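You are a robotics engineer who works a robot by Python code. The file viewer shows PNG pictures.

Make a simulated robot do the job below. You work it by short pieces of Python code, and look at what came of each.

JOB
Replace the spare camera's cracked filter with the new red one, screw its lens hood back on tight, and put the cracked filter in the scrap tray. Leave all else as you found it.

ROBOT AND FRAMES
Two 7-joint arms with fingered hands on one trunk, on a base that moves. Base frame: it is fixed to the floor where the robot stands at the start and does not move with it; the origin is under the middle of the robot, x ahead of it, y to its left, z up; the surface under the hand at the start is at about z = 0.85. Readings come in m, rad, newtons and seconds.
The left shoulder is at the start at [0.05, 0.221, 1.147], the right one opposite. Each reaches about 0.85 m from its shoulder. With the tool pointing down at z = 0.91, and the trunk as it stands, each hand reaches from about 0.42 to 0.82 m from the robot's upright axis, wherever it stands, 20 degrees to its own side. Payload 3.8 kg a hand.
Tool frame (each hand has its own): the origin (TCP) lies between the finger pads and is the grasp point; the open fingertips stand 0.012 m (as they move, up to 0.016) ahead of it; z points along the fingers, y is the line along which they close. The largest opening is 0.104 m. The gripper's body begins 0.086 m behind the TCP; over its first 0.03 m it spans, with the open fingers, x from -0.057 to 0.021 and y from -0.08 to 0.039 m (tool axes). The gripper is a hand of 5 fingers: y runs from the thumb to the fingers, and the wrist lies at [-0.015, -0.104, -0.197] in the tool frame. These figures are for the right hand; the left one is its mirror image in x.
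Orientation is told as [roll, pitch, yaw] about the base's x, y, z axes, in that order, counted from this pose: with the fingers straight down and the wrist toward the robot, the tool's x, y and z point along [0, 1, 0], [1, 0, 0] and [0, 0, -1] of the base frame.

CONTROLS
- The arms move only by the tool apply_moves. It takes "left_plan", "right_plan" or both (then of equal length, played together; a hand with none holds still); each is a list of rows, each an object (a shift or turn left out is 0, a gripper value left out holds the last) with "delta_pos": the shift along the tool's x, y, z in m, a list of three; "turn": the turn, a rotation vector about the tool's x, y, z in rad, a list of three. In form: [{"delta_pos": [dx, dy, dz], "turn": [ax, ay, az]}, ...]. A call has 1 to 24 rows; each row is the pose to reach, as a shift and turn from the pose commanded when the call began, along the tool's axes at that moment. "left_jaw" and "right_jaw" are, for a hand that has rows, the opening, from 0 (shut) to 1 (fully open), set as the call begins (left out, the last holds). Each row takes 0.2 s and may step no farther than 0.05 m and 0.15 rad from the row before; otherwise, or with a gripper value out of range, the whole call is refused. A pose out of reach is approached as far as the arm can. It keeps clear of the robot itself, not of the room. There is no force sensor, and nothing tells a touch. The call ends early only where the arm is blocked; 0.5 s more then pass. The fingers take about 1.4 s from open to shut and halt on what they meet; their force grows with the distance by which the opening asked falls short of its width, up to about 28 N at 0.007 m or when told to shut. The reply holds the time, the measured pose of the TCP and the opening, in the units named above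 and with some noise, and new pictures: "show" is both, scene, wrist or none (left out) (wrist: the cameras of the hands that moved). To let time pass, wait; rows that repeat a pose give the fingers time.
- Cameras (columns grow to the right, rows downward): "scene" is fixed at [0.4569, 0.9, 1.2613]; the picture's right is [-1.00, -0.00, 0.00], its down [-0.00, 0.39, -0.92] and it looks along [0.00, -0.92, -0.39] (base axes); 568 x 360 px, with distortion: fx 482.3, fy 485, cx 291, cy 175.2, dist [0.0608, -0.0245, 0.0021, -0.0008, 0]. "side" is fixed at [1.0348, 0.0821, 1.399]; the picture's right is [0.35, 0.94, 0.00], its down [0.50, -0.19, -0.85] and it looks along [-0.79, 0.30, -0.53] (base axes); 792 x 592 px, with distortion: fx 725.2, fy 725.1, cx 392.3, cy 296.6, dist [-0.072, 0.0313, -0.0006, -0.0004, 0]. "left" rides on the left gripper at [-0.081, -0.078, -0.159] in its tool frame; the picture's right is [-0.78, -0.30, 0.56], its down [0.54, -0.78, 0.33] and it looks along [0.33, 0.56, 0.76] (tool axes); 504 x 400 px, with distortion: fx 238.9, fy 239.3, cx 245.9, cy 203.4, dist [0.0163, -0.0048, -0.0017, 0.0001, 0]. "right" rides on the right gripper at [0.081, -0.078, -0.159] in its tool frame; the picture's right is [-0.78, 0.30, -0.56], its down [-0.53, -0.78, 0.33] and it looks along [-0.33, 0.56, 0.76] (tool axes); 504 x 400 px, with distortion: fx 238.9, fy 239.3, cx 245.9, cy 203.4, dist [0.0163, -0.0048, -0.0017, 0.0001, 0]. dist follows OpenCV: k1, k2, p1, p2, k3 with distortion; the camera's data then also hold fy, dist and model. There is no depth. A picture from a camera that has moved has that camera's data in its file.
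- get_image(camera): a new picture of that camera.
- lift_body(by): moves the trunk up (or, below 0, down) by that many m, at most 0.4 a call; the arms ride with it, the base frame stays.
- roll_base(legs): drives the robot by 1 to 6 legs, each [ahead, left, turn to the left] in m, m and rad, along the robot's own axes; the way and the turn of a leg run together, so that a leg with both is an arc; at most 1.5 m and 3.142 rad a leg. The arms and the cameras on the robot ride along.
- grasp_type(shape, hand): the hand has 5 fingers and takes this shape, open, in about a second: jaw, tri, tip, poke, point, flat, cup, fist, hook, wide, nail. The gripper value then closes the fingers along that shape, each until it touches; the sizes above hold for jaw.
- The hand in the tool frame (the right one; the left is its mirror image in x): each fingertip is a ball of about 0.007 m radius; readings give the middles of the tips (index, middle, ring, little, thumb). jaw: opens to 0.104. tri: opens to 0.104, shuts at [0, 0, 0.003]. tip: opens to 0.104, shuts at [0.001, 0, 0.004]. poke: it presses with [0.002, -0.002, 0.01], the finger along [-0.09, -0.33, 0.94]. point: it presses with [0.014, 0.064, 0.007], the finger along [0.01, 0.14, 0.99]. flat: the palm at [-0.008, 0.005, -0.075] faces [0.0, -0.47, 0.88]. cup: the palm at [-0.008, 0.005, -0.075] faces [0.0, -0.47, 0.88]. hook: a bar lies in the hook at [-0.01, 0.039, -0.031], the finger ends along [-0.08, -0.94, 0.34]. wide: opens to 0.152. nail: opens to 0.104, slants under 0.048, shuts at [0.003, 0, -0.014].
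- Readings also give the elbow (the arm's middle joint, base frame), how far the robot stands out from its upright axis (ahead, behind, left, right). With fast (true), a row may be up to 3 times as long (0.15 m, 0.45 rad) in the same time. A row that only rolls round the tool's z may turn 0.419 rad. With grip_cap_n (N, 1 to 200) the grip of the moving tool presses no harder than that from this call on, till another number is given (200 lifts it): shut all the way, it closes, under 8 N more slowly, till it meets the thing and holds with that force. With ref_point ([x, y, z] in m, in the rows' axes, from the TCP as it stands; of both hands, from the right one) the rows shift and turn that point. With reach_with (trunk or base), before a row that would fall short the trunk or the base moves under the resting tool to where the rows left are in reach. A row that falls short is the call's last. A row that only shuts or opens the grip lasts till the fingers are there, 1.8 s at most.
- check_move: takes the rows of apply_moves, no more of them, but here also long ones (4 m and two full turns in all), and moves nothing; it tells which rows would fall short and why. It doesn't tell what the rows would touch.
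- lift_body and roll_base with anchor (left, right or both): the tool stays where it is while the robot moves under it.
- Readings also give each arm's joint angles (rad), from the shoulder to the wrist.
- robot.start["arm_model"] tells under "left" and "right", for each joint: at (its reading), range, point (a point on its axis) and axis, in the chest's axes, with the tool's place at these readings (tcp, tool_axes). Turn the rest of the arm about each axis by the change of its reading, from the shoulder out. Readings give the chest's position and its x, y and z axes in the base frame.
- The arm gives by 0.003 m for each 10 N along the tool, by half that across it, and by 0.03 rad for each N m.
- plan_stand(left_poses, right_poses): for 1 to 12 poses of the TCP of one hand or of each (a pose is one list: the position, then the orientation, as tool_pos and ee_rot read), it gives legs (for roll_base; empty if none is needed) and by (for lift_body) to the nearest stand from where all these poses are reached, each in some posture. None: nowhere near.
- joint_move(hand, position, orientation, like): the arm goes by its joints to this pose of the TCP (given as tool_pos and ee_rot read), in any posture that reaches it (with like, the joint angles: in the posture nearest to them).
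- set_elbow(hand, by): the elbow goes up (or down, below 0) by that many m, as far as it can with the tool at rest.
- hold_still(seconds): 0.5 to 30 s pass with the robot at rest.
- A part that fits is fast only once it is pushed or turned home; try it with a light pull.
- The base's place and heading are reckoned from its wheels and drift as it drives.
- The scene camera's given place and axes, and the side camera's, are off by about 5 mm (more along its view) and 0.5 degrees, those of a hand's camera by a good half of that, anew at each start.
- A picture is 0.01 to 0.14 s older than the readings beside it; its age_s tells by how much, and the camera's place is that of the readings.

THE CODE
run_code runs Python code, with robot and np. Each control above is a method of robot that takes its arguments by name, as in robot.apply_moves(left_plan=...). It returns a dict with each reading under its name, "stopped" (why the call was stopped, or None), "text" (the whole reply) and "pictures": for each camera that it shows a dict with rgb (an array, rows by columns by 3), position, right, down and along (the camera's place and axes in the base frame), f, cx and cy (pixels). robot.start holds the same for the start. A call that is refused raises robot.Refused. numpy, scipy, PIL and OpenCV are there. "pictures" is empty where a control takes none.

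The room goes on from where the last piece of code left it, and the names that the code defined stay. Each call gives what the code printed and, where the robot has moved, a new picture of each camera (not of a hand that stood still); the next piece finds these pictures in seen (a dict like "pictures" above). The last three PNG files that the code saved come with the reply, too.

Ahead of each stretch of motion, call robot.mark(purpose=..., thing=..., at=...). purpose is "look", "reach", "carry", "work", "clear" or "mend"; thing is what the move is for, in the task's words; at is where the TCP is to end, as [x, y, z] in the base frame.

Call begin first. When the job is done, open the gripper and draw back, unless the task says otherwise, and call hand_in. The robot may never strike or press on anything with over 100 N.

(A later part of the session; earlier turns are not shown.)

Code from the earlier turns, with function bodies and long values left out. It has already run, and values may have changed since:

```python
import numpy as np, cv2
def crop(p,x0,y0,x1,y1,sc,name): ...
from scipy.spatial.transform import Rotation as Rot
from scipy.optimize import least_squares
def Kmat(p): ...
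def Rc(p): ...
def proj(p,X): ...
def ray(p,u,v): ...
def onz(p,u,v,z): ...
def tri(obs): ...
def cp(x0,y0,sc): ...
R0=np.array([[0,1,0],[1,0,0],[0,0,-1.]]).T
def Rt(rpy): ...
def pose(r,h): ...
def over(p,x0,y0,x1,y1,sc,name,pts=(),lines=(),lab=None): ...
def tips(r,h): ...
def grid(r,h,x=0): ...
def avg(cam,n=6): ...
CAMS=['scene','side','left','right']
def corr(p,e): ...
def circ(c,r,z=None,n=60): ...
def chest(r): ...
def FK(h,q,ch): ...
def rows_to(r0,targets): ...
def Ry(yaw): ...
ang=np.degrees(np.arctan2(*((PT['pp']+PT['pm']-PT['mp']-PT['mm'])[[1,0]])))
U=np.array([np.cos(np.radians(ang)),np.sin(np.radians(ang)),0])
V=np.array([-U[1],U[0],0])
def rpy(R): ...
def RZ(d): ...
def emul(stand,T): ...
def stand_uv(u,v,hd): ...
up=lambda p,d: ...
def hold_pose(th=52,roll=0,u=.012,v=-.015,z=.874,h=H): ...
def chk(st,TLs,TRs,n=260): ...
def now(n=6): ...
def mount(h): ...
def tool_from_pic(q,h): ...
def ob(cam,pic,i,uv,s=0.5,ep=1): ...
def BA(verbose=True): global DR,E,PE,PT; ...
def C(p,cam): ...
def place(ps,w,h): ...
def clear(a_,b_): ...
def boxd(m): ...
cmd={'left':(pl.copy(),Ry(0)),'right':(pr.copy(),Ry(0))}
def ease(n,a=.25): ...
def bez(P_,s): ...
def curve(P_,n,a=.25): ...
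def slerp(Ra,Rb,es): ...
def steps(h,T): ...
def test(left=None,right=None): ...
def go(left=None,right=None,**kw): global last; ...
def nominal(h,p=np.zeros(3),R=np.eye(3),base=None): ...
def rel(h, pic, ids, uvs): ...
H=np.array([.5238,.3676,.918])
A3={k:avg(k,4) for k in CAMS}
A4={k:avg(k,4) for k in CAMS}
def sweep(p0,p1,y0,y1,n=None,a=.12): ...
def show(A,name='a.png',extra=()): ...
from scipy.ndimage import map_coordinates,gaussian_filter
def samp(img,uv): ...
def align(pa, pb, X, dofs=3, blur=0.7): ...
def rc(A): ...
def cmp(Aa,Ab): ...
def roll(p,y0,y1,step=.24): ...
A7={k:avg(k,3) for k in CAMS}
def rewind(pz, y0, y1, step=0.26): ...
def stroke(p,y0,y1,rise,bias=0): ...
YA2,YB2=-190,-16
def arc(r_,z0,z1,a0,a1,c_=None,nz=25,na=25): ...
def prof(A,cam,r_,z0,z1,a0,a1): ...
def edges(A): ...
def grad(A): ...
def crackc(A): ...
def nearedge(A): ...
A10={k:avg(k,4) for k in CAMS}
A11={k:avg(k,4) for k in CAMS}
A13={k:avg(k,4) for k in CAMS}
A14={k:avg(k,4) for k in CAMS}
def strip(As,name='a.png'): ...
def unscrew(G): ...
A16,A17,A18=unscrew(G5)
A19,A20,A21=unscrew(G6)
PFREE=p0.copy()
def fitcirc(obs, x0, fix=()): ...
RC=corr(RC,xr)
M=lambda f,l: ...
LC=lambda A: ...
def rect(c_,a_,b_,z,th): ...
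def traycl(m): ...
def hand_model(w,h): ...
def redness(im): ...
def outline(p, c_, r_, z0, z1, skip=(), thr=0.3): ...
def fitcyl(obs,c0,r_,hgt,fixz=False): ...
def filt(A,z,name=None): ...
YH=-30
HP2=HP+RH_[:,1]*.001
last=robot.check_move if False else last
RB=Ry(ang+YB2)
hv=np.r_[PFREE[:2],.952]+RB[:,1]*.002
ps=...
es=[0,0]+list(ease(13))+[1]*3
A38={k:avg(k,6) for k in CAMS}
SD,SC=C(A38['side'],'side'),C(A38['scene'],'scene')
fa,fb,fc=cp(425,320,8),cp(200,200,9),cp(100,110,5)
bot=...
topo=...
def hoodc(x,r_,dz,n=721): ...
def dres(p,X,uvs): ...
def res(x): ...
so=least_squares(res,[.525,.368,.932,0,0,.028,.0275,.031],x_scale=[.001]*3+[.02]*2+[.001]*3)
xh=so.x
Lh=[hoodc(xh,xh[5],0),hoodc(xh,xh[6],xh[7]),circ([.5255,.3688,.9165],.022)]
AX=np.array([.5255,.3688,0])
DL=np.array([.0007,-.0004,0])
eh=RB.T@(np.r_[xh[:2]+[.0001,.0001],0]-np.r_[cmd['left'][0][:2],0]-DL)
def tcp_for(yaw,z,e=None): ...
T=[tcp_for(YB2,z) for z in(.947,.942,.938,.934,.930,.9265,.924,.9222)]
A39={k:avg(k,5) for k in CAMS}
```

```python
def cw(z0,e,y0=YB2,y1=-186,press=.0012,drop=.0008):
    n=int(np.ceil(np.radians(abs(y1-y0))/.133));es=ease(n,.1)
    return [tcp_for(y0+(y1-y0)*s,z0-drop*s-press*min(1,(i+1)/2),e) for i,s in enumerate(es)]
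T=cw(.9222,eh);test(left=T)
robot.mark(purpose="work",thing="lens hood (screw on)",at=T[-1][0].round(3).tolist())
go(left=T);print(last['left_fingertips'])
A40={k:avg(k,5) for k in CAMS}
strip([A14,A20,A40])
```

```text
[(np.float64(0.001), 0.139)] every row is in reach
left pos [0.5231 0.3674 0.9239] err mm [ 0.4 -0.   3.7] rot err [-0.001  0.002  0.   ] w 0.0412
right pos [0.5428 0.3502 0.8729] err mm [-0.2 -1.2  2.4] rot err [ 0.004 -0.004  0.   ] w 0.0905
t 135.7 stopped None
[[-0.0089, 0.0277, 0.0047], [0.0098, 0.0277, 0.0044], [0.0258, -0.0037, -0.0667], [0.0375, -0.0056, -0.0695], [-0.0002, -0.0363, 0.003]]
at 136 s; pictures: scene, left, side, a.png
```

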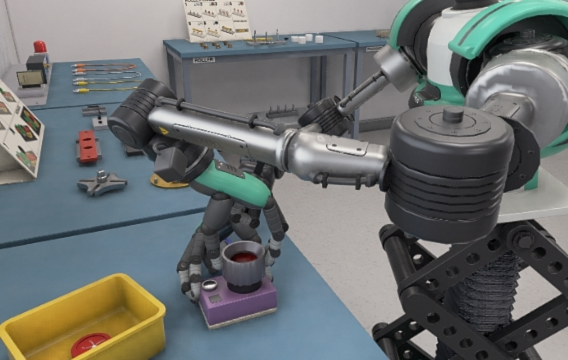

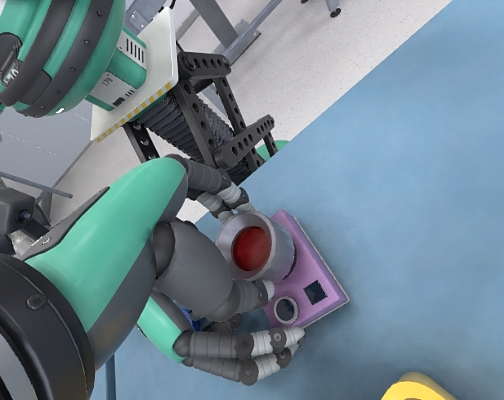

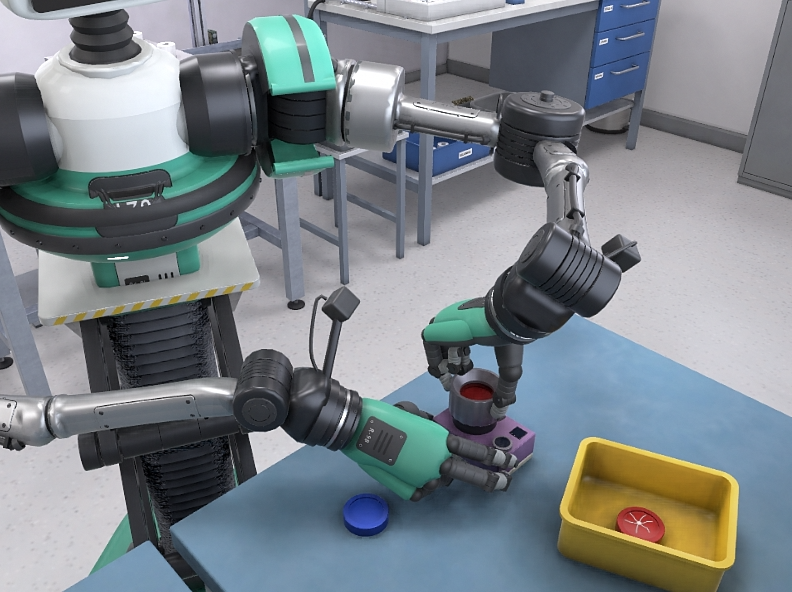

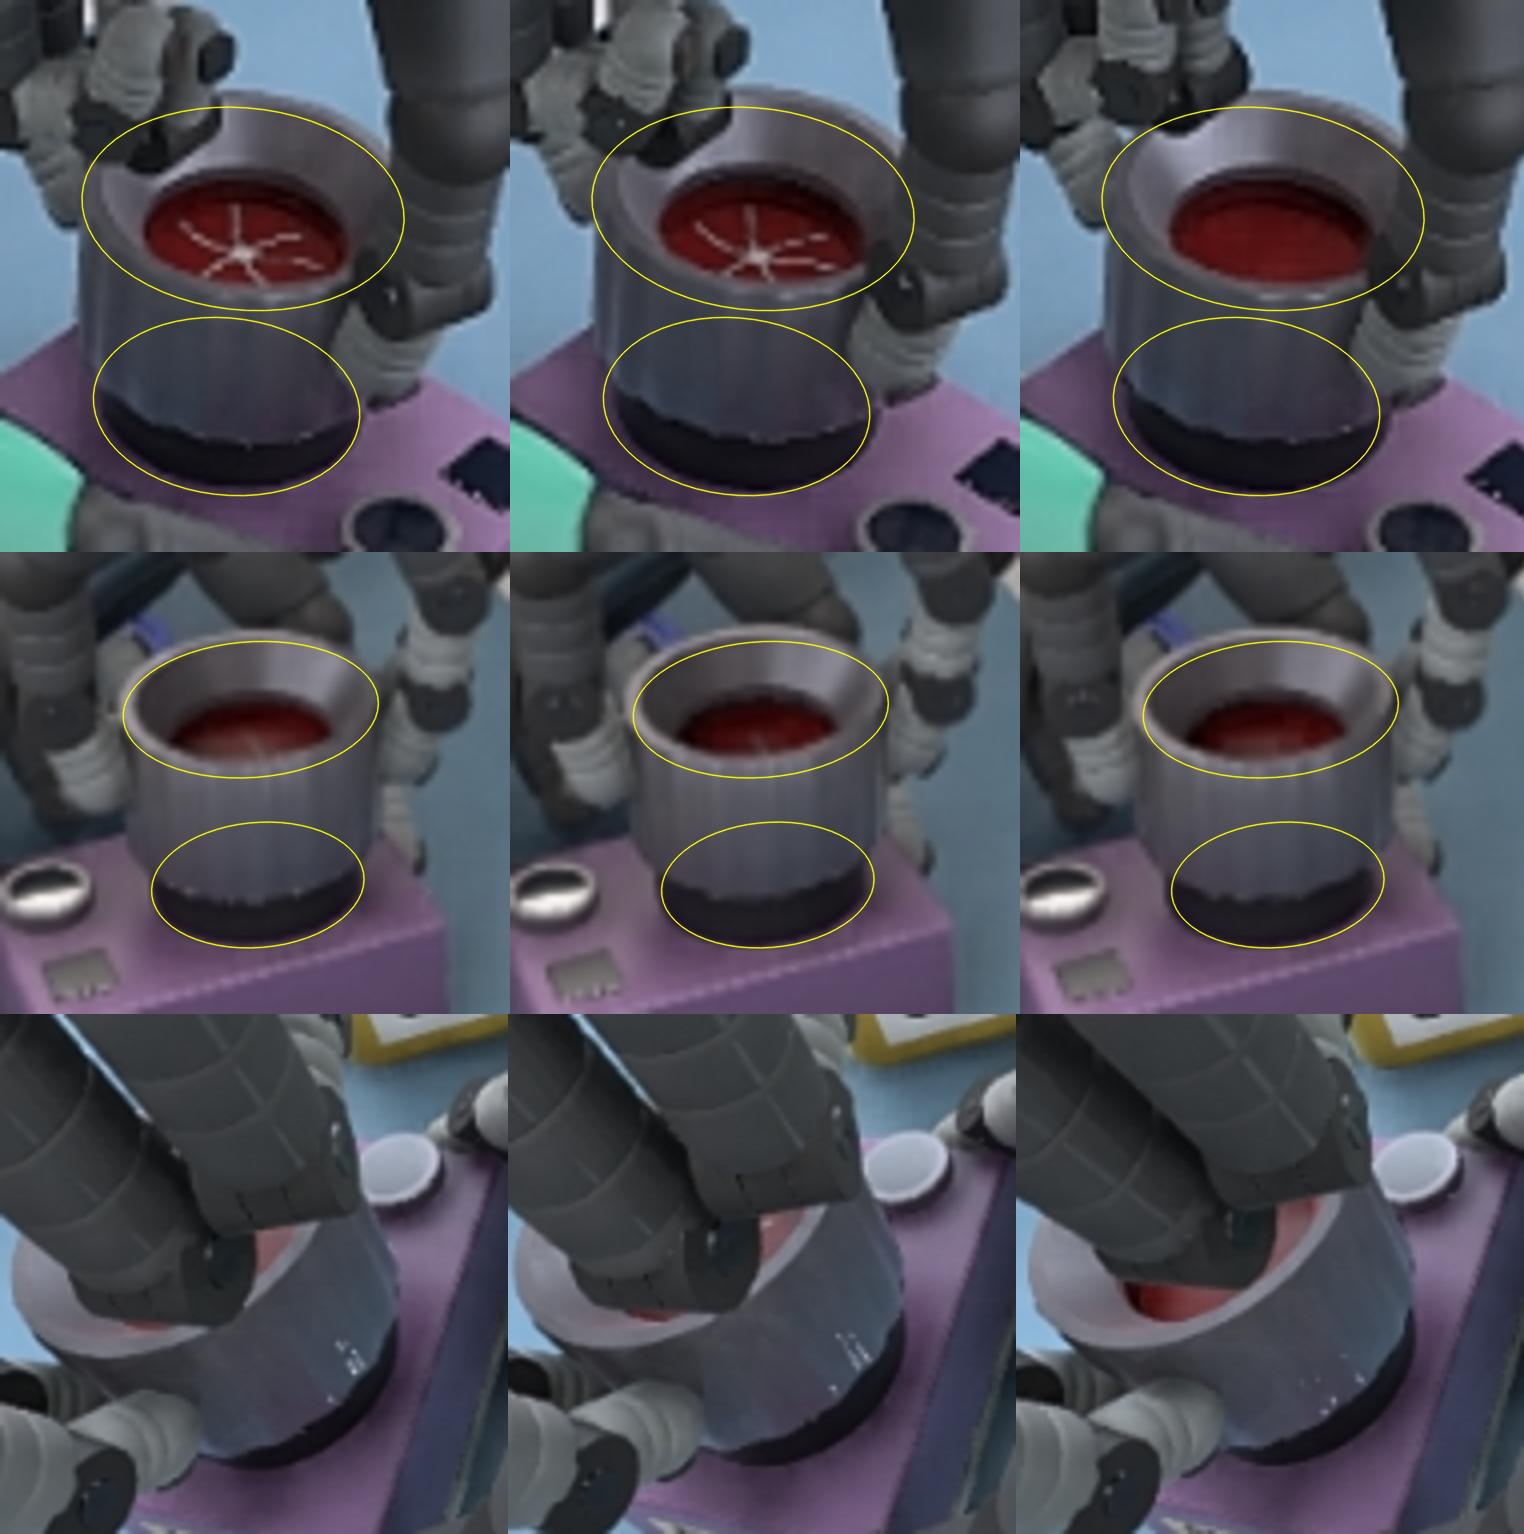

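```python
def band(A):
    out=[]
    for cam,xs,y0,y1 in(('side',range(466,482),418,440),('scene',range(238,253),279,297)):
        im=A[cam]['rgb'];v_=[]
        for x in xs:
            col=im[y0:y1,x];g=col[:,1];i=gaussian_filter(g,1).argmin();lo=g[i]
            # upper edge: area of brightness between hood level and barrel level
            up_=g[:i+1];d=np.diff(gaussian_filter(g,.6));j=d[:i].argmin();w=np.clip(-d[max(j-2,0):j+3],0,None);e1=(w*(np.arange(max(j-2,0),j+3)+.5)).sum()/w.sum()
            rr=gaussian_filter(col[:,0],.6);d=np.diff(rr);j=i+d[i:].argmax();j=min(j,len(d)-3);w=np.clip(d[j-2:j+3],0,None)**2;e2=(w*(np.arange(j-2,j+3)+.5)).sum()/w.sum()
            v_.append(e2-e1)
        out.append(np.mean(v_)/(.77 if cam=='side' else .65))
    return np.round(out,2)
B0=band(A3)
for nm,A in(('start',A3),('0 grip',A4),('1',A7),('3',A10),('3g',A11),('4',A13),('4g',A14),('5',A16),('5g',A17),('6',A19),('6g',A20),('free',A21),('put on',A39),('cw1',A40)): print(nm,(band(A)-B0).round(2))
```

```text
start [0. 0.]
0 grip [0.36 0.31]
1 [0.78 1.16]
3 [3.44 2.52]
3g [2.48 2.59]
4 [3.3  2.95]
4g [2.98 3.02]
5 [4.51 4.21]
5g [3.88 4.09]
6 [4.82 4.84]
6g [4.43 4.68]
free [5.43 7.42]
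put on [4.64 4.66]
cw1 [4.52 4.46]
at 136 s; pictures: none, as the robot has not moved
```

```python
DL=np.array([.0004,0,0]);E0=np.zeros(3)
def screw(z0,y1=-186,press=.0014):
    G=tcp_for(YB2,z0,E0)[0]
    robot.mark(purpose="reach",thing="lens hood (new grip for the next stroke)",at=G.round(3).tolist())
    go(left=[cmd['left']],left_jaw=0.70)
    a1={k:avg(k,4) for k in CAMS}
    y0=np.degrees(rpy(cmd['left'][1])[2])-ang;y0=(y0+270)%360-270
    go(left=rewind(G,y0,YB2))
    go(left=[cmd['left']],left_jaw=0.0);print(last['left_fingertips'])
    a2={k:avg(k,4) for k in CAMS}
    T=cw(z0,E0,y1=y1,press=press)
    robot.mark(purpose="work",thing="lens hood (screw on)",at=T[-1][0].round(3).tolist())
    go(left=T);print(last['left_fingertips'])
    a3={k:avg(k,4) for k in CAMS};strip([a1,a2,a3]);print([(band(x)-B0).round(2) for x in(a1,a2,a3)]);return a1,a2,a3
A41,A42,A43=screw(.9212)
```

```text
left pos [0.5229 0.3675 0.9229] err mm [0.2 0.1 2.7] rot err [-0.002 -0.002  0.002] w 0.0728
right pos [0.5429 0.3502 0.8729] err mm [-0.1 -1.2  2.4] rot err [ 0.004 -0.005  0.   ] w 0.0905
t 137.4 stopped None
left pos [0.5261 0.3672 0.9229] err mm [ 1.  -1.6  1.7] rot err [-0.005 -0.006 -0.001] w 0.0728
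right pos [0.5433 0.3498 0.8724] err mm [ 0.3 -1.6  1.9] rot err [ 0.005 -0.004 -0.002] w 0.0907
t 140.8 stopped None
left pos [0.5259 0.367  0.9228] err mm [ 0.8 -1.8  1.6] rot err [-0.006 -0.004 -0.002] w 0.045
right pos [0.5432 0.3499 0.8724] err mm [ 0.2 -1.5  1.9] rot err [ 0.007 -0.003  0.003] w 0.0907
t 142.5 stopped None
[[-0.0085, 0.0316, 0.0037], [0.0093, 0.0322, 0.0041], [0.0247, -0.0078, -0.0598], [0.0356, -0.0078, -0.0662], [-0.0002, -0.0321, 0.002]]
left pos [0.5238 0.3688 0.9231] err mm [-1.3  0.   4.1] rot err [-0.009  0.001  0.001] w 0.0429
right pos [0.5429 0.3499 0.8728] err mm [-0.1 -1.5  2.3] rot err [ 0.007 -0.004  0.003] w 0.0909
t 147.5 stopped None
[[-0.0091, 0.0308, 0.0036], [0.0093, 0.0322, 0.0041], [0.0249, -0.004, -0.0661], [0.0377, -0.0047, -0.0709], [-0.0006, -0.0331, 0.0025]]
[array([4.47, 4.49]), array([4.84, 4.68]), array([3.36, 3.3 ])]
at 147 s; pictures: scene, side, a.png
```

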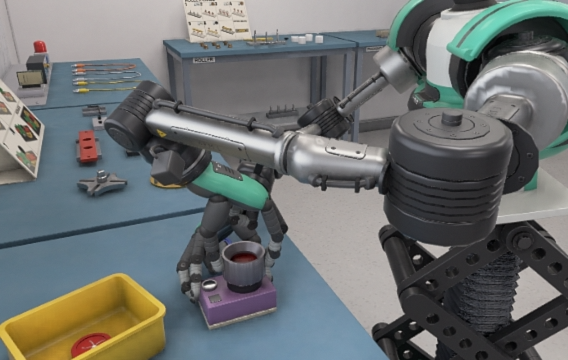

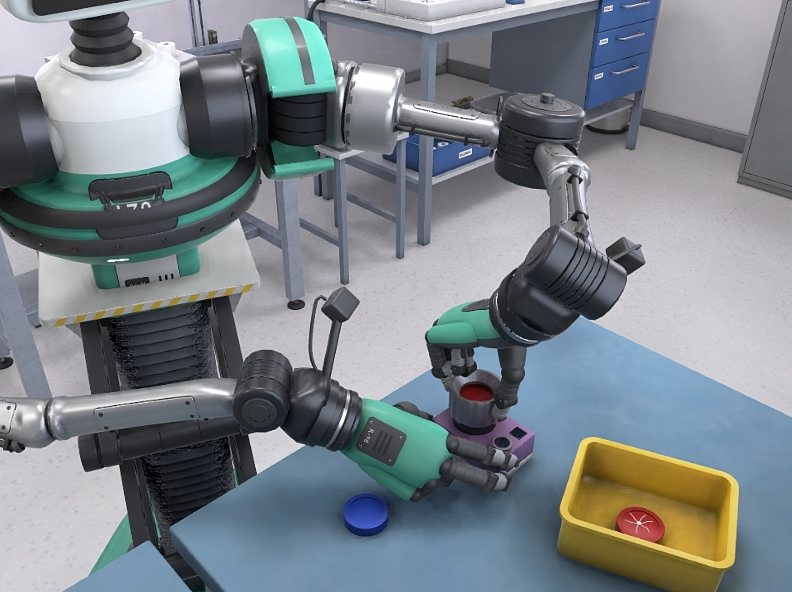

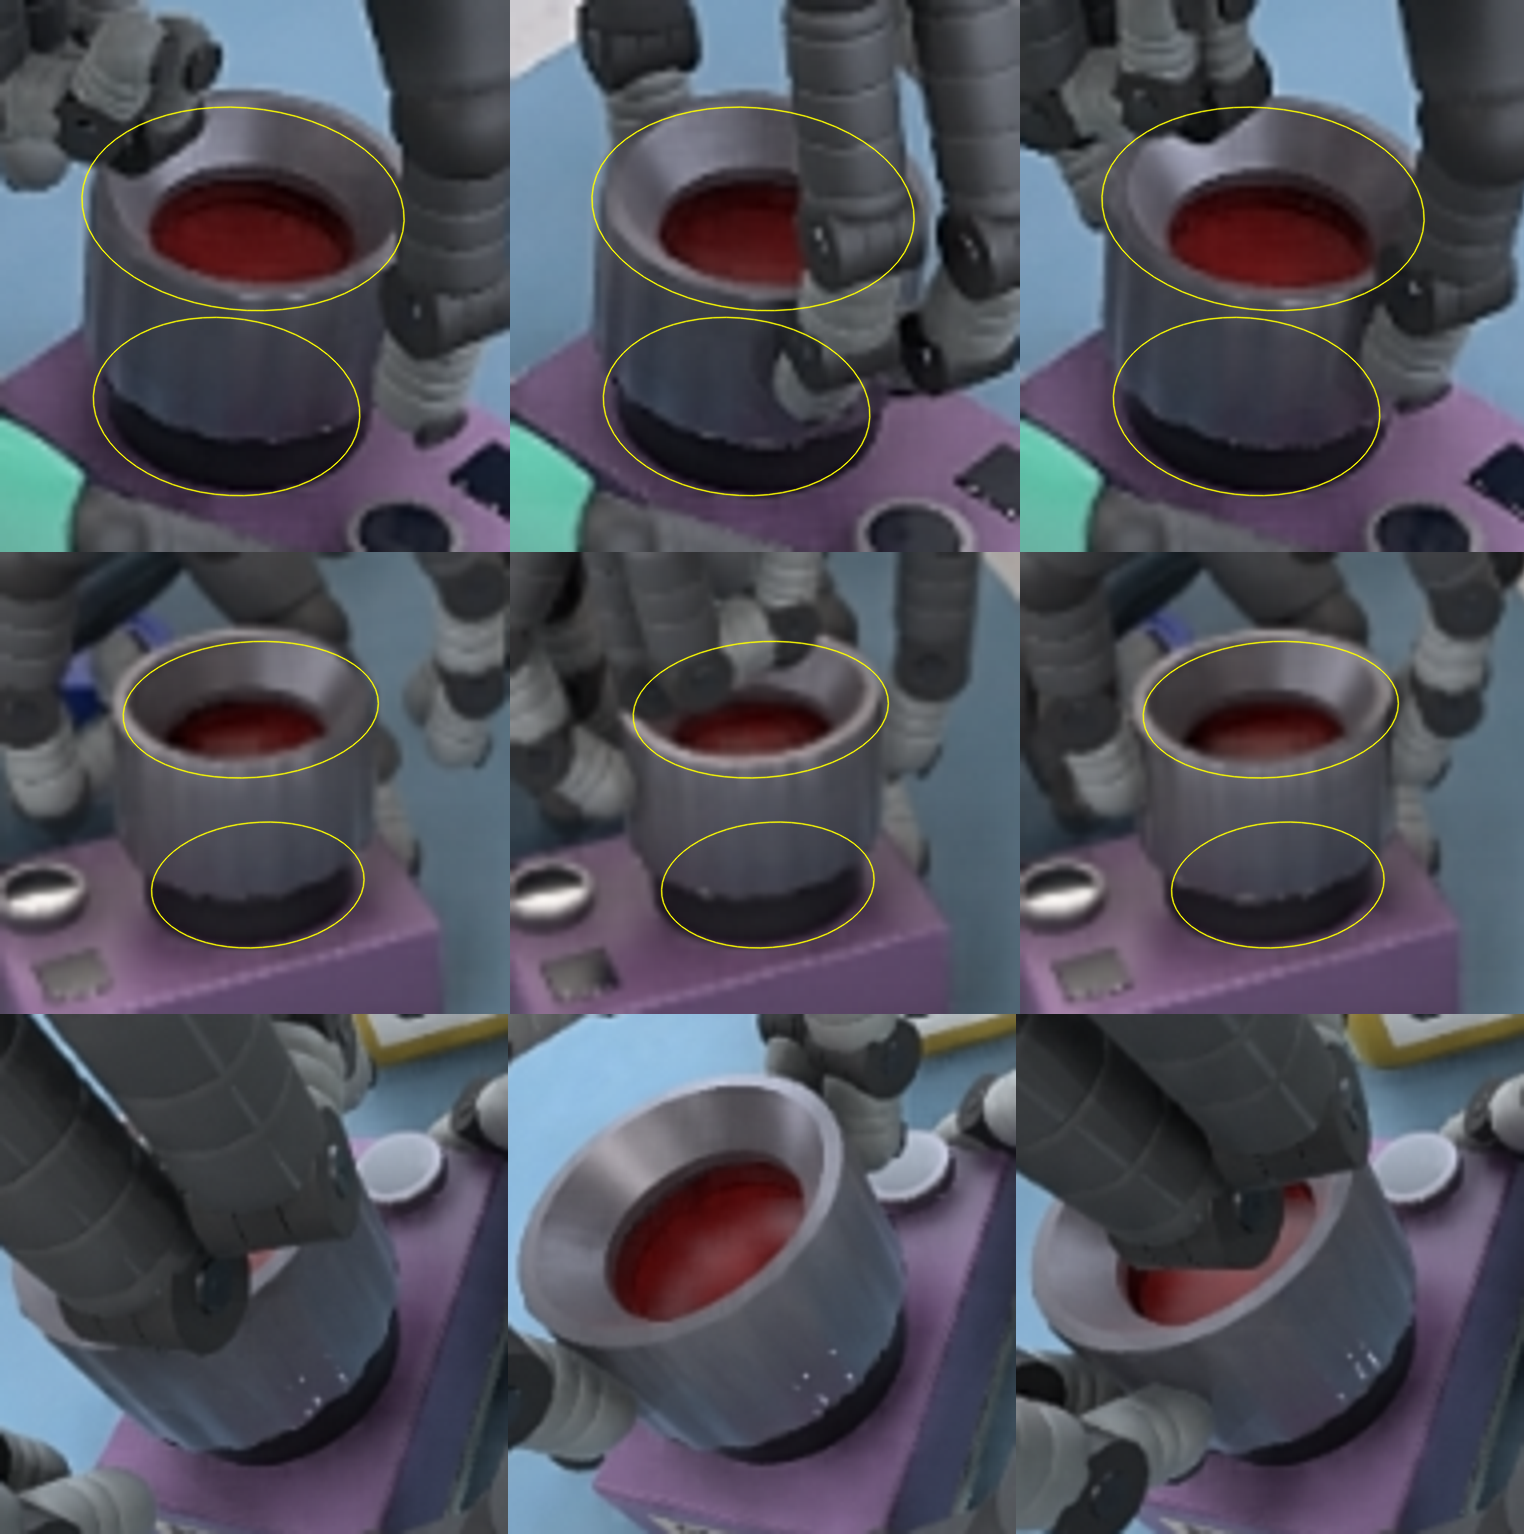

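```python
DL=np.array([.0002,0,0])
A44,A45,A46=screw(.9200,press=.0004)
A47,A48,A49=screw(.9192,press=.0004)
```

```text
left pos [0.5252 0.3688 0.9193] err mm [0.1 0.  0.3] rot err [-0.     0.004 -0.001] w 0.076
right pos [0.5428 0.35   0.8728] err mm [-0.2 -1.4  2.3] rot err [ 0.007 -0.004  0.003] w 0.0904
t 149.0 stopped None
left pos [0.5257 0.3688 0.9219] err mm [0.4 0.  1.9] rot err [-0.005 -0.005  0.008] w 0.0744
right pos [0.5428 0.35   0.8727] err mm [-0.2 -1.4  2.2] rot err [ 0.004 -0.007  0.001] w 0.0904
t 151.8 stopped None
left pos [0.5253 0.3682 0.9205] err mm [ 0.  -0.6  0.5] rot err [-0.003 -0.     0.001] w 0.0497
right pos [0.5428 0.35   0.8727] err mm [-0.2 -1.4  2.2] rot err [ 0.004 -0.007  0.001] w 0.0904
t 153.3 stopped None
[[-0.0097, 0.031, 0.0041], [0.0088, 0.0308, 0.0037], [0.0243, -0.0066, -0.057], [0.0354, -0.0079, -0.0647], [0.0006, -0.034, 0.0025]]
left pos [0.5245 0.3689 0.9204] err mm [-0.8  0.1  1.6] rot err [-0.005  0.003 -0.005] w 0.0429
right pos [0.5428 0.35   0.8727] err mm [-0.2 -1.4  2.2] rot err [ 0.004 -0.002  0.001] w 0.09
t 158.3 stopped None
[[-0.0097, 0.031, 0.0041], [0.0089, 0.0314, 0.0042], [0.0248, -0.005, -0.0643], [0.0369, -0.0066, -0.0698], [-0.0001, -0.0334, 0.0029]]
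[array([3.54, 3.37]), array([4.57, 3.32]), array([2.62, 3.04])]
left pos [0.525  0.3674 0.9196] err mm [-0.3 -1.4  0.8] rot err [-0.004  0.002 -0.002] w 0.0752
right pos [0.5428 0.3501 0.8728] err mm [-0.2 -1.3  2.3] rot err [ 0.004 -0.004  0.   ] w 0.09
t 159.8 stopped None
left pos [0.5246 0.3692 0.9195] err mm [-0.7  0.4  0.3] rot err [ 0.002 -0.007  0.002] w 0.0752
right pos [0.5429 0.35   0.8726] err mm [-0.1 -1.4  2.1] rot err [ 0.004 -0.003  0.   ] w 0.0903
t 162.6 stopped None
left pos [0.5248 0.3693 0.9193] err mm [-0.5  0.5  0.1] rot err [ 0.004 -0.005 -0.001] w 0.0533
right pos [0.5429 0.35   0.8726] err mm [-0.1 -1.4  2.1] rot err [ 0.004 -0.003  0.   ] w 0.0903
t 164.1 stopped None
[[-0.0088, 0.0328, 0.0051], [0.009, 0.0322, 0.0042], [0.0247, -0.0066, -0.0558], [0.0355, -0.0078, -0.0621], [-0.0003, -0.0368, 0.0035]]
left pos [0.5249 0.3691 0.9185] err mm [-0.4  0.3  0.5] rot err [-0.006  0.002  0.   ] w 0.0428
right pos [0.5429 0.3501 0.8726] err mm [-0.1 -1.3  2.1] rot err [ 0.003 -0.004  0.002] w 0.0898
t 169.2 stopped None
[[-0.0081, 0.0306, 0.0042], [0.0093, 0.0312, 0.0041], [0.0253, -0.0035, -0.0658], [0.0362, -0.0063, -0.0707], [0.0, -0.0329, 0.0025]]
[array([2.53, 3.14]), array([3.47, 3.29]), array([1.95, 2.25])]
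at 169 s; pictures: scene, side, a.png
```

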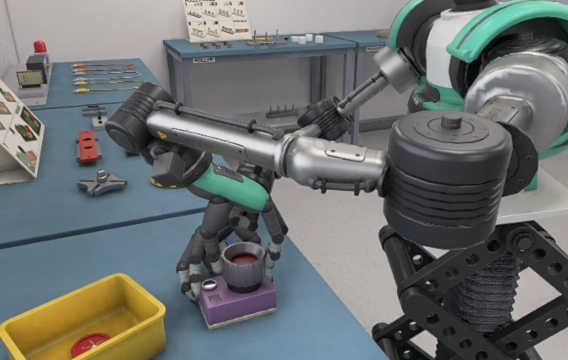

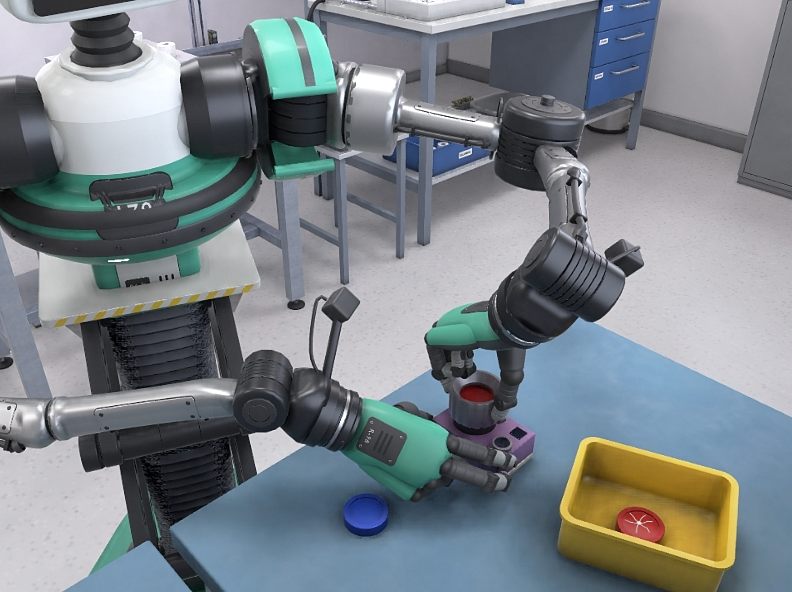

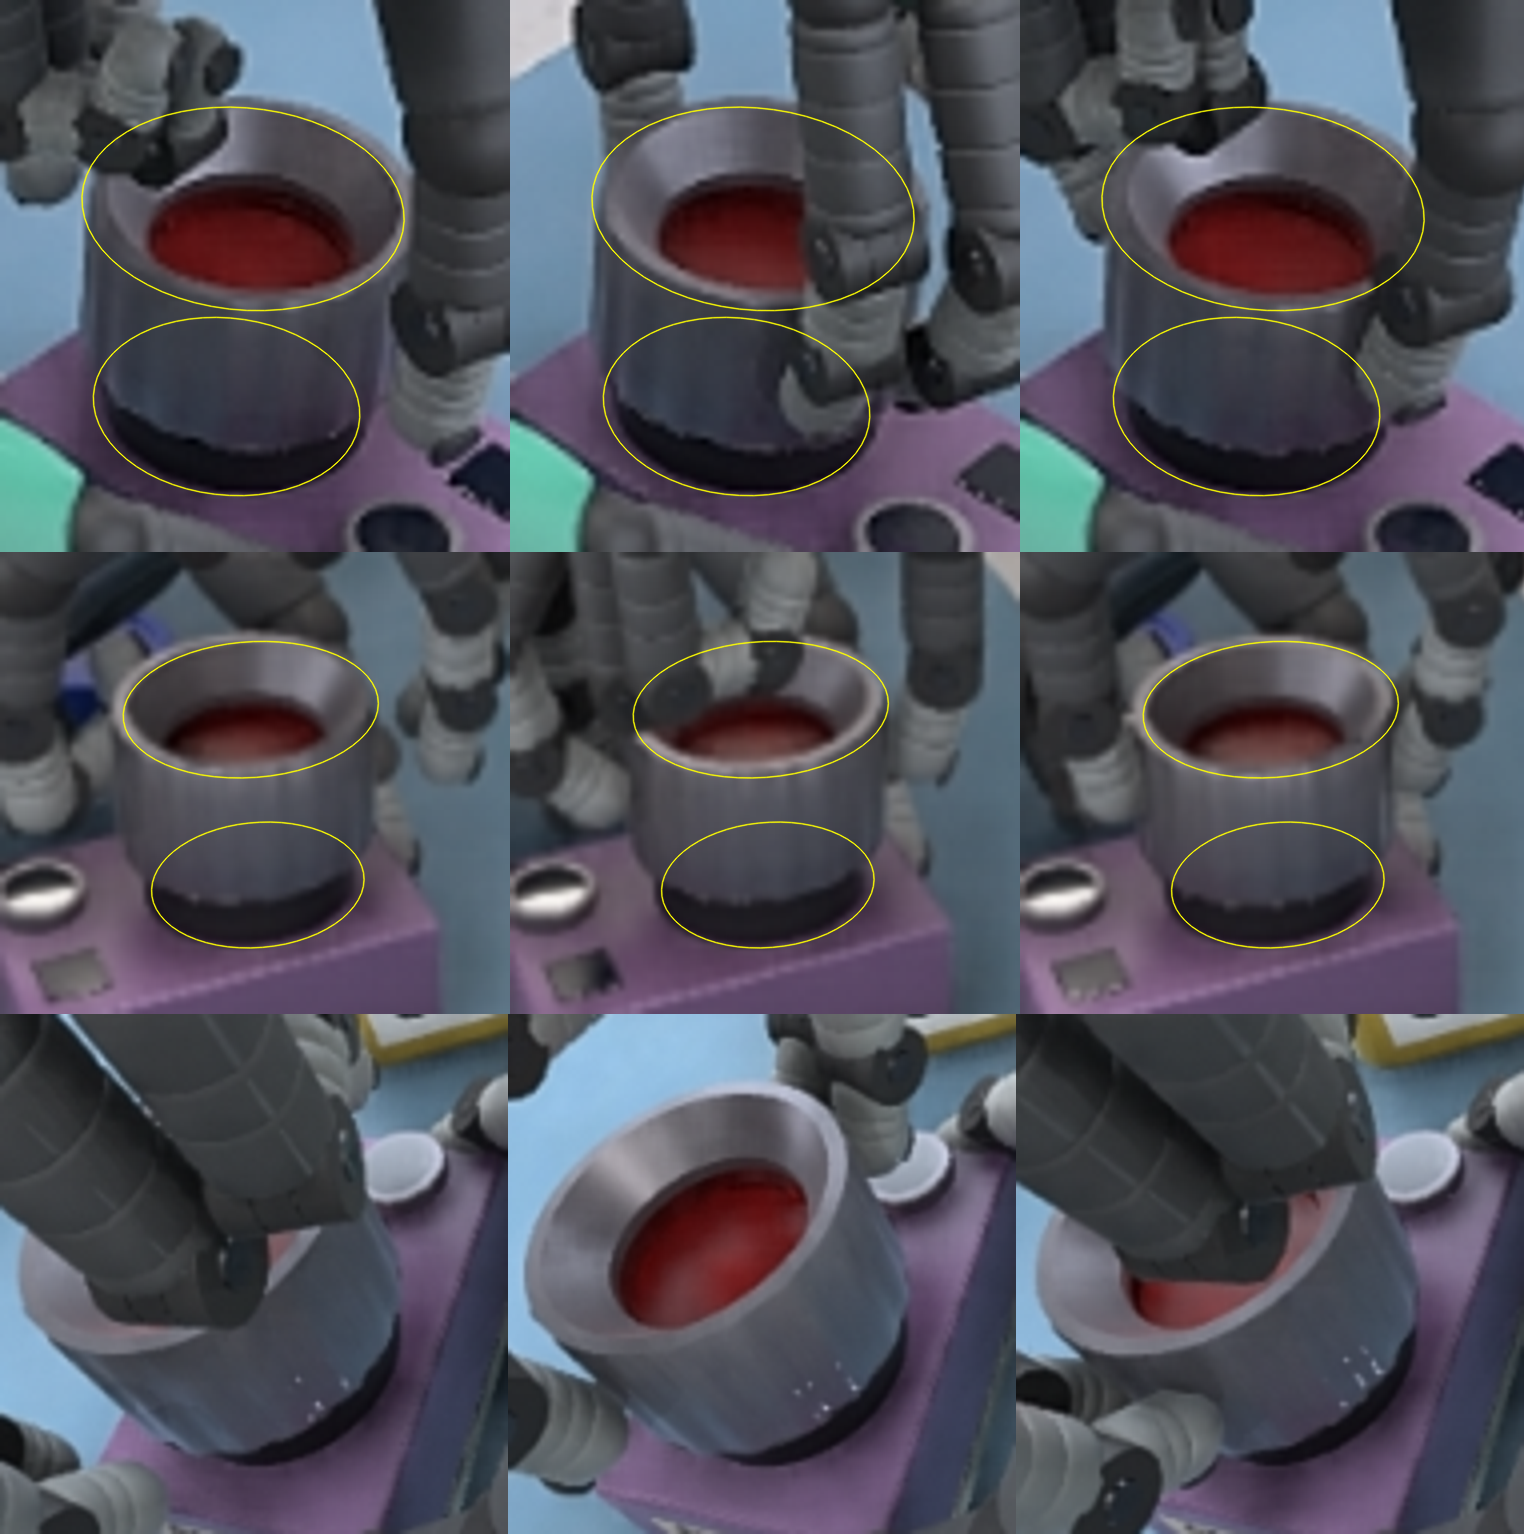

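```python
A50,A51,A52=screw(.9184,press=.0004)
```

```text
left pos [0.525  0.3688 0.9182] err mm [-0.3  0.   0.2] rot err [-0.003  0.001  0.001] w 0.0733
right pos [0.5429 0.35   0.8729] err mm [-0.1 -1.4  2.4] rot err [ 0.005 -0.003  0.002] w 0.0904
t 170.5 stopped None
left pos [0.5251 0.3693 0.919 ] err mm [-0.2  0.5  0.6] rot err [-0.003 -0.005  0.007] w 0.0733
right pos [0.5428 0.3501 0.8728] err mm [-0.2 -1.3  2.3] rot err [ 0.006 -0.006  0.003] w 0.09
t 173.3 stopped None
left pos [0.525  0.3688 0.9189] err mm [-0.3  0.   0.5] rot err [-0.004  0.     0.001] w 0.0445
right pos [0.5428 0.3502 0.8728] err mm [-0.2 -1.2  2.3] rot err [ 0.006 -0.006  0.003] w 0.09
t 175.2 stopped None
[[-0.0095, 0.0326, 0.0041], [0.0097, 0.0319, 0.0047], [0.0248, -0.0078, -0.0608], [0.0361, -0.0071, -0.0673], [0.0005, -0.0332, 0.0031]]
left pos [0.5249 0.3677 0.9187] err mm [-0.4 -1.1  1.5] rot err [-0.004  0.002 -0.004] w 0.0426
right pos [0.5426 0.3504 0.873 ] err mm [-0.4 -1.   2.5] rot err [ 0.005 -0.003  0.   ] w 0.0897
t 180.3 stopped None
[[-0.0092, 0.0315, 0.0046], [0.0086, 0.0307, 0.0034], [0.0259, -0.0034, -0.0665], [0.037, -0.0048, -0.071], [0.0005, -0.0332, 0.0031]]
[array([2.03, 2.41]), array([3.02, 2.24]), array([1.17, 1.66])]
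at 180 s; pictures: scene, side, a.png
```

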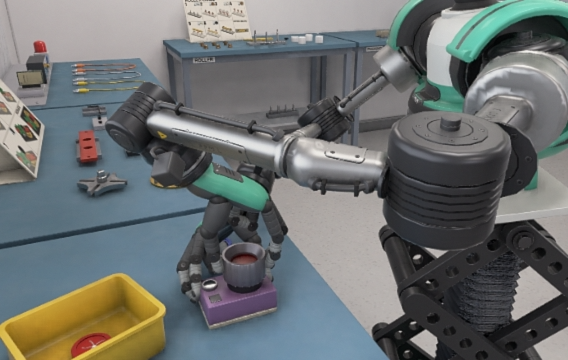

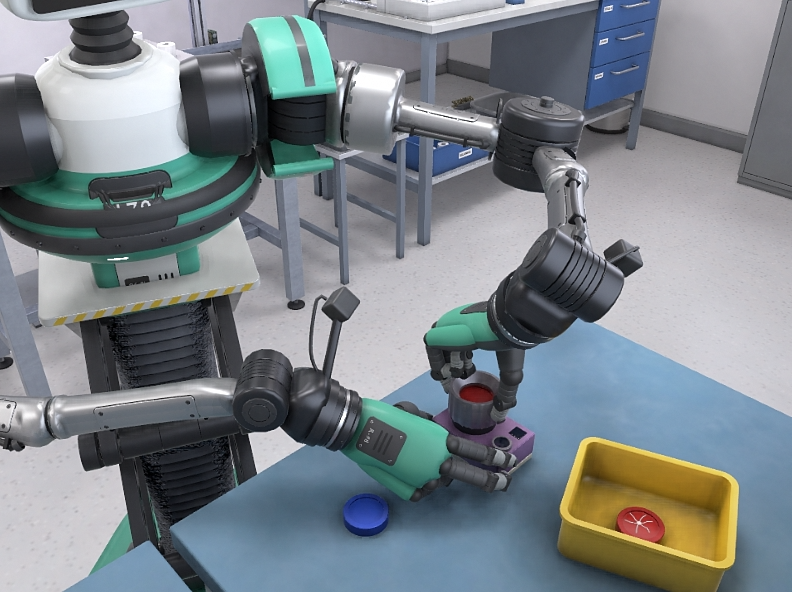

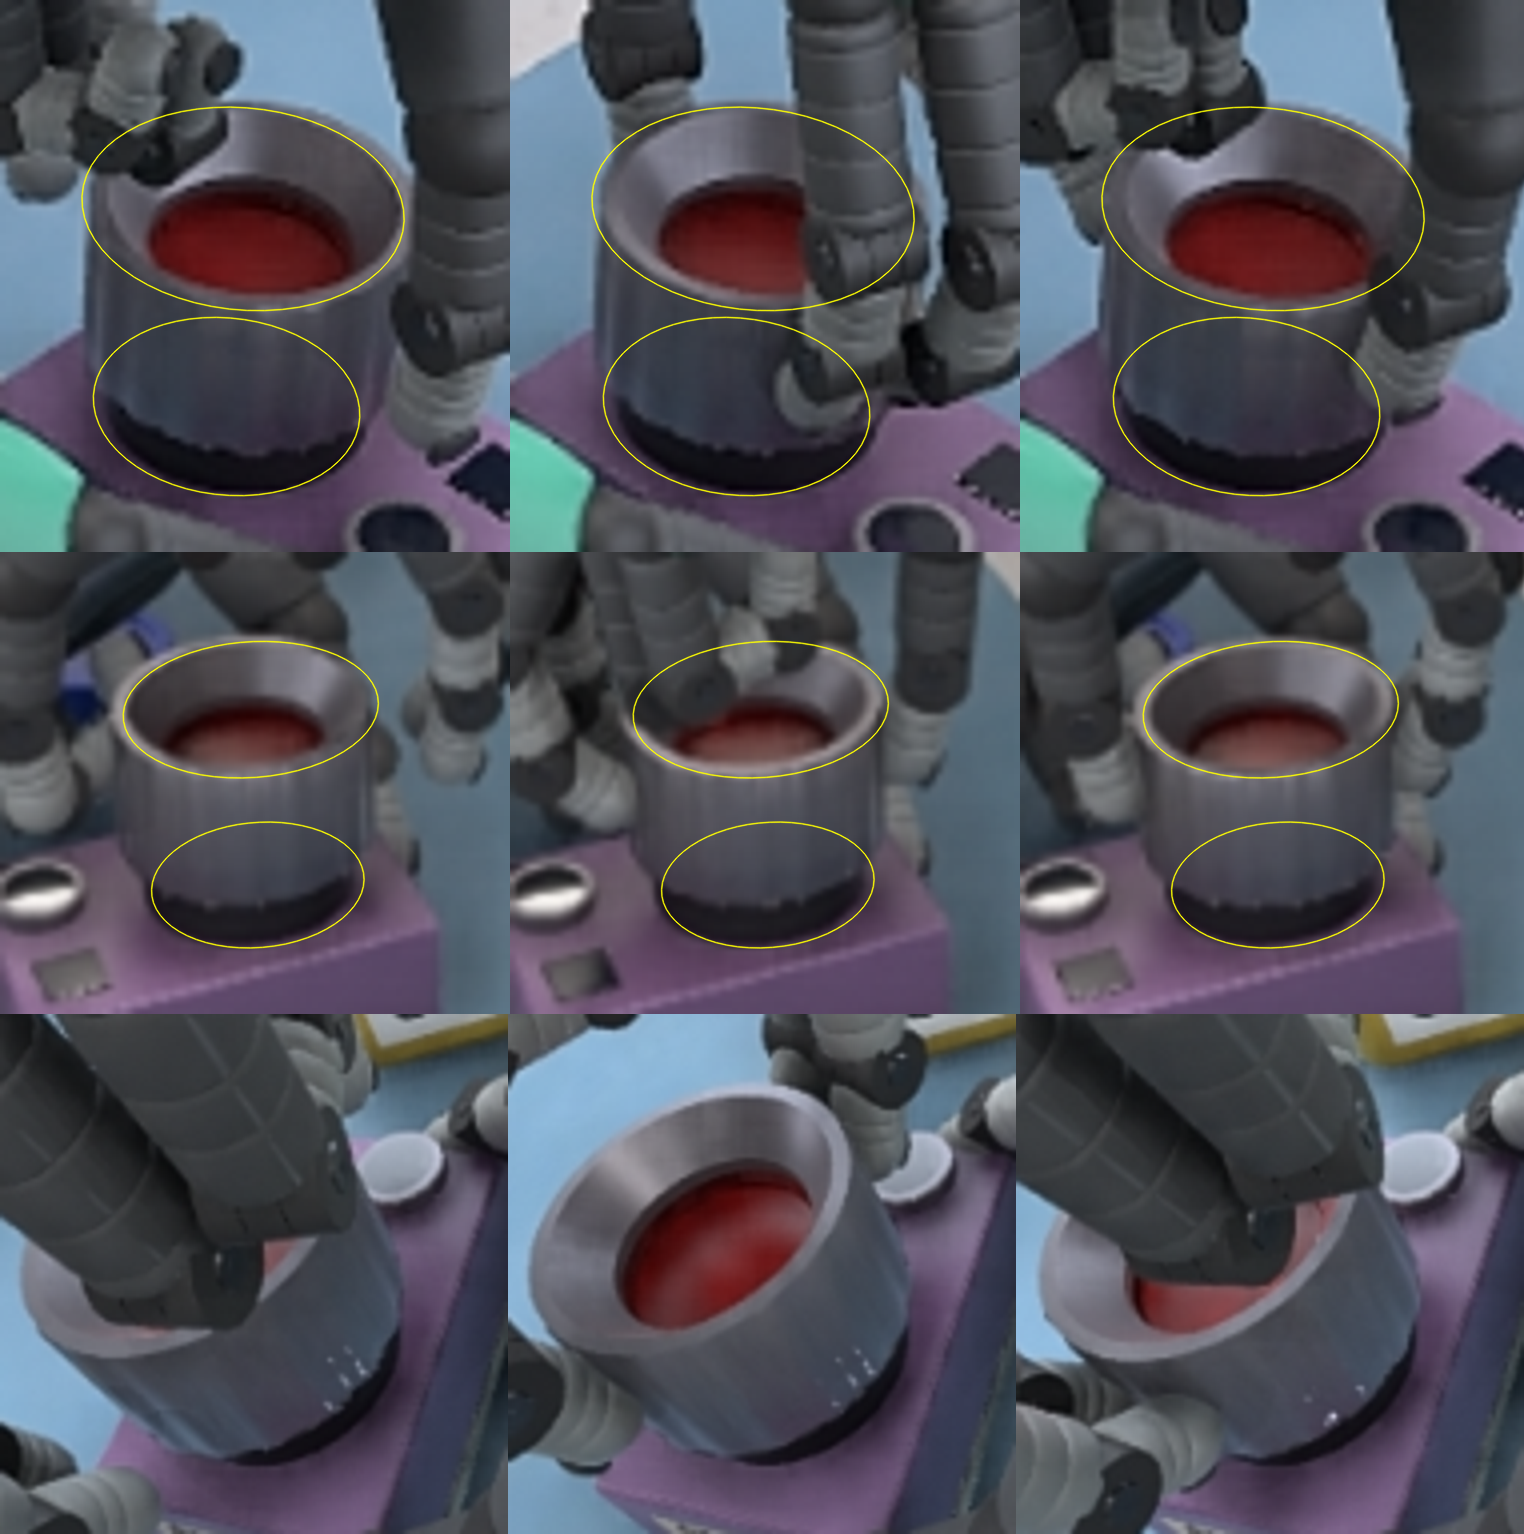

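```python
A53,A54,A55=screw(.9176,press=.0004)
```

```text
left pos [0.5247 0.3702 0.9182] err mm [-0.6  1.4  1. ] rot err [0.001 0.    0.001] w 0.0731
right pos [0.5427 0.3505 0.8729] err mm [-0.3 -0.9  2.4] rot err [ 0.005 -0.003  0.   ] w 0.0897
t 181.9 stopped None
left pos [0.5249 0.3687 0.9193] err mm [-0.4 -0.1  1.7] rot err [ 0.003 -0.004  0.001] w 0.073
right pos [0.5428 0.3505 0.8729] err mm [-0.2 -0.9  2.4] rot err [ 0.001 -0.003  0.001] w 0.0897
t 185.0 stopped None
left pos [0.5245 0.3686 0.9189] err mm [-0.8 -0.2  1.3] rot err [ 0.001 -0.003 -0.001] w 0.0446
right pos [0.5429 0.3506 0.8729] err mm [-0.1 -0.8  2.4] rot err [ 0.004 -0.004  0.001] w 0.0897
t 186.7 stopped None
[[-0.0087, 0.0307, 0.0048], [0.0106, 0.0317, 0.0039], [0.0251, -0.0072, -0.0602], [0.0362, -0.0074, -0.0654], [-0.0007, -0.0329, 0.0034]]
left pos [0.5248 0.3694 0.918 ] err mm [-0.5  0.6  1.6] rot err [-0.008  0.002  0.005] w 0.043
right pos [0.543  0.3506 0.8731] err mm [-0.  -0.8  2.6] rot err [ 0.004 -0.004 -0.002] w 0.0897
t 191.6 stopped None
[[-0.0087, 0.0307, 0.0048], [0.008, 0.0305, 0.0029], [0.0245, -0.0033, -0.0659], [0.0369, -0.0059, -0.071], [-0.0007, -0.0329, 0.0034]]
[array([1.3 , 1.44]), array([2.07, 1.26]), array([0.75, 0.79])]
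at 192 s; pictures: scene, side, a.png
```

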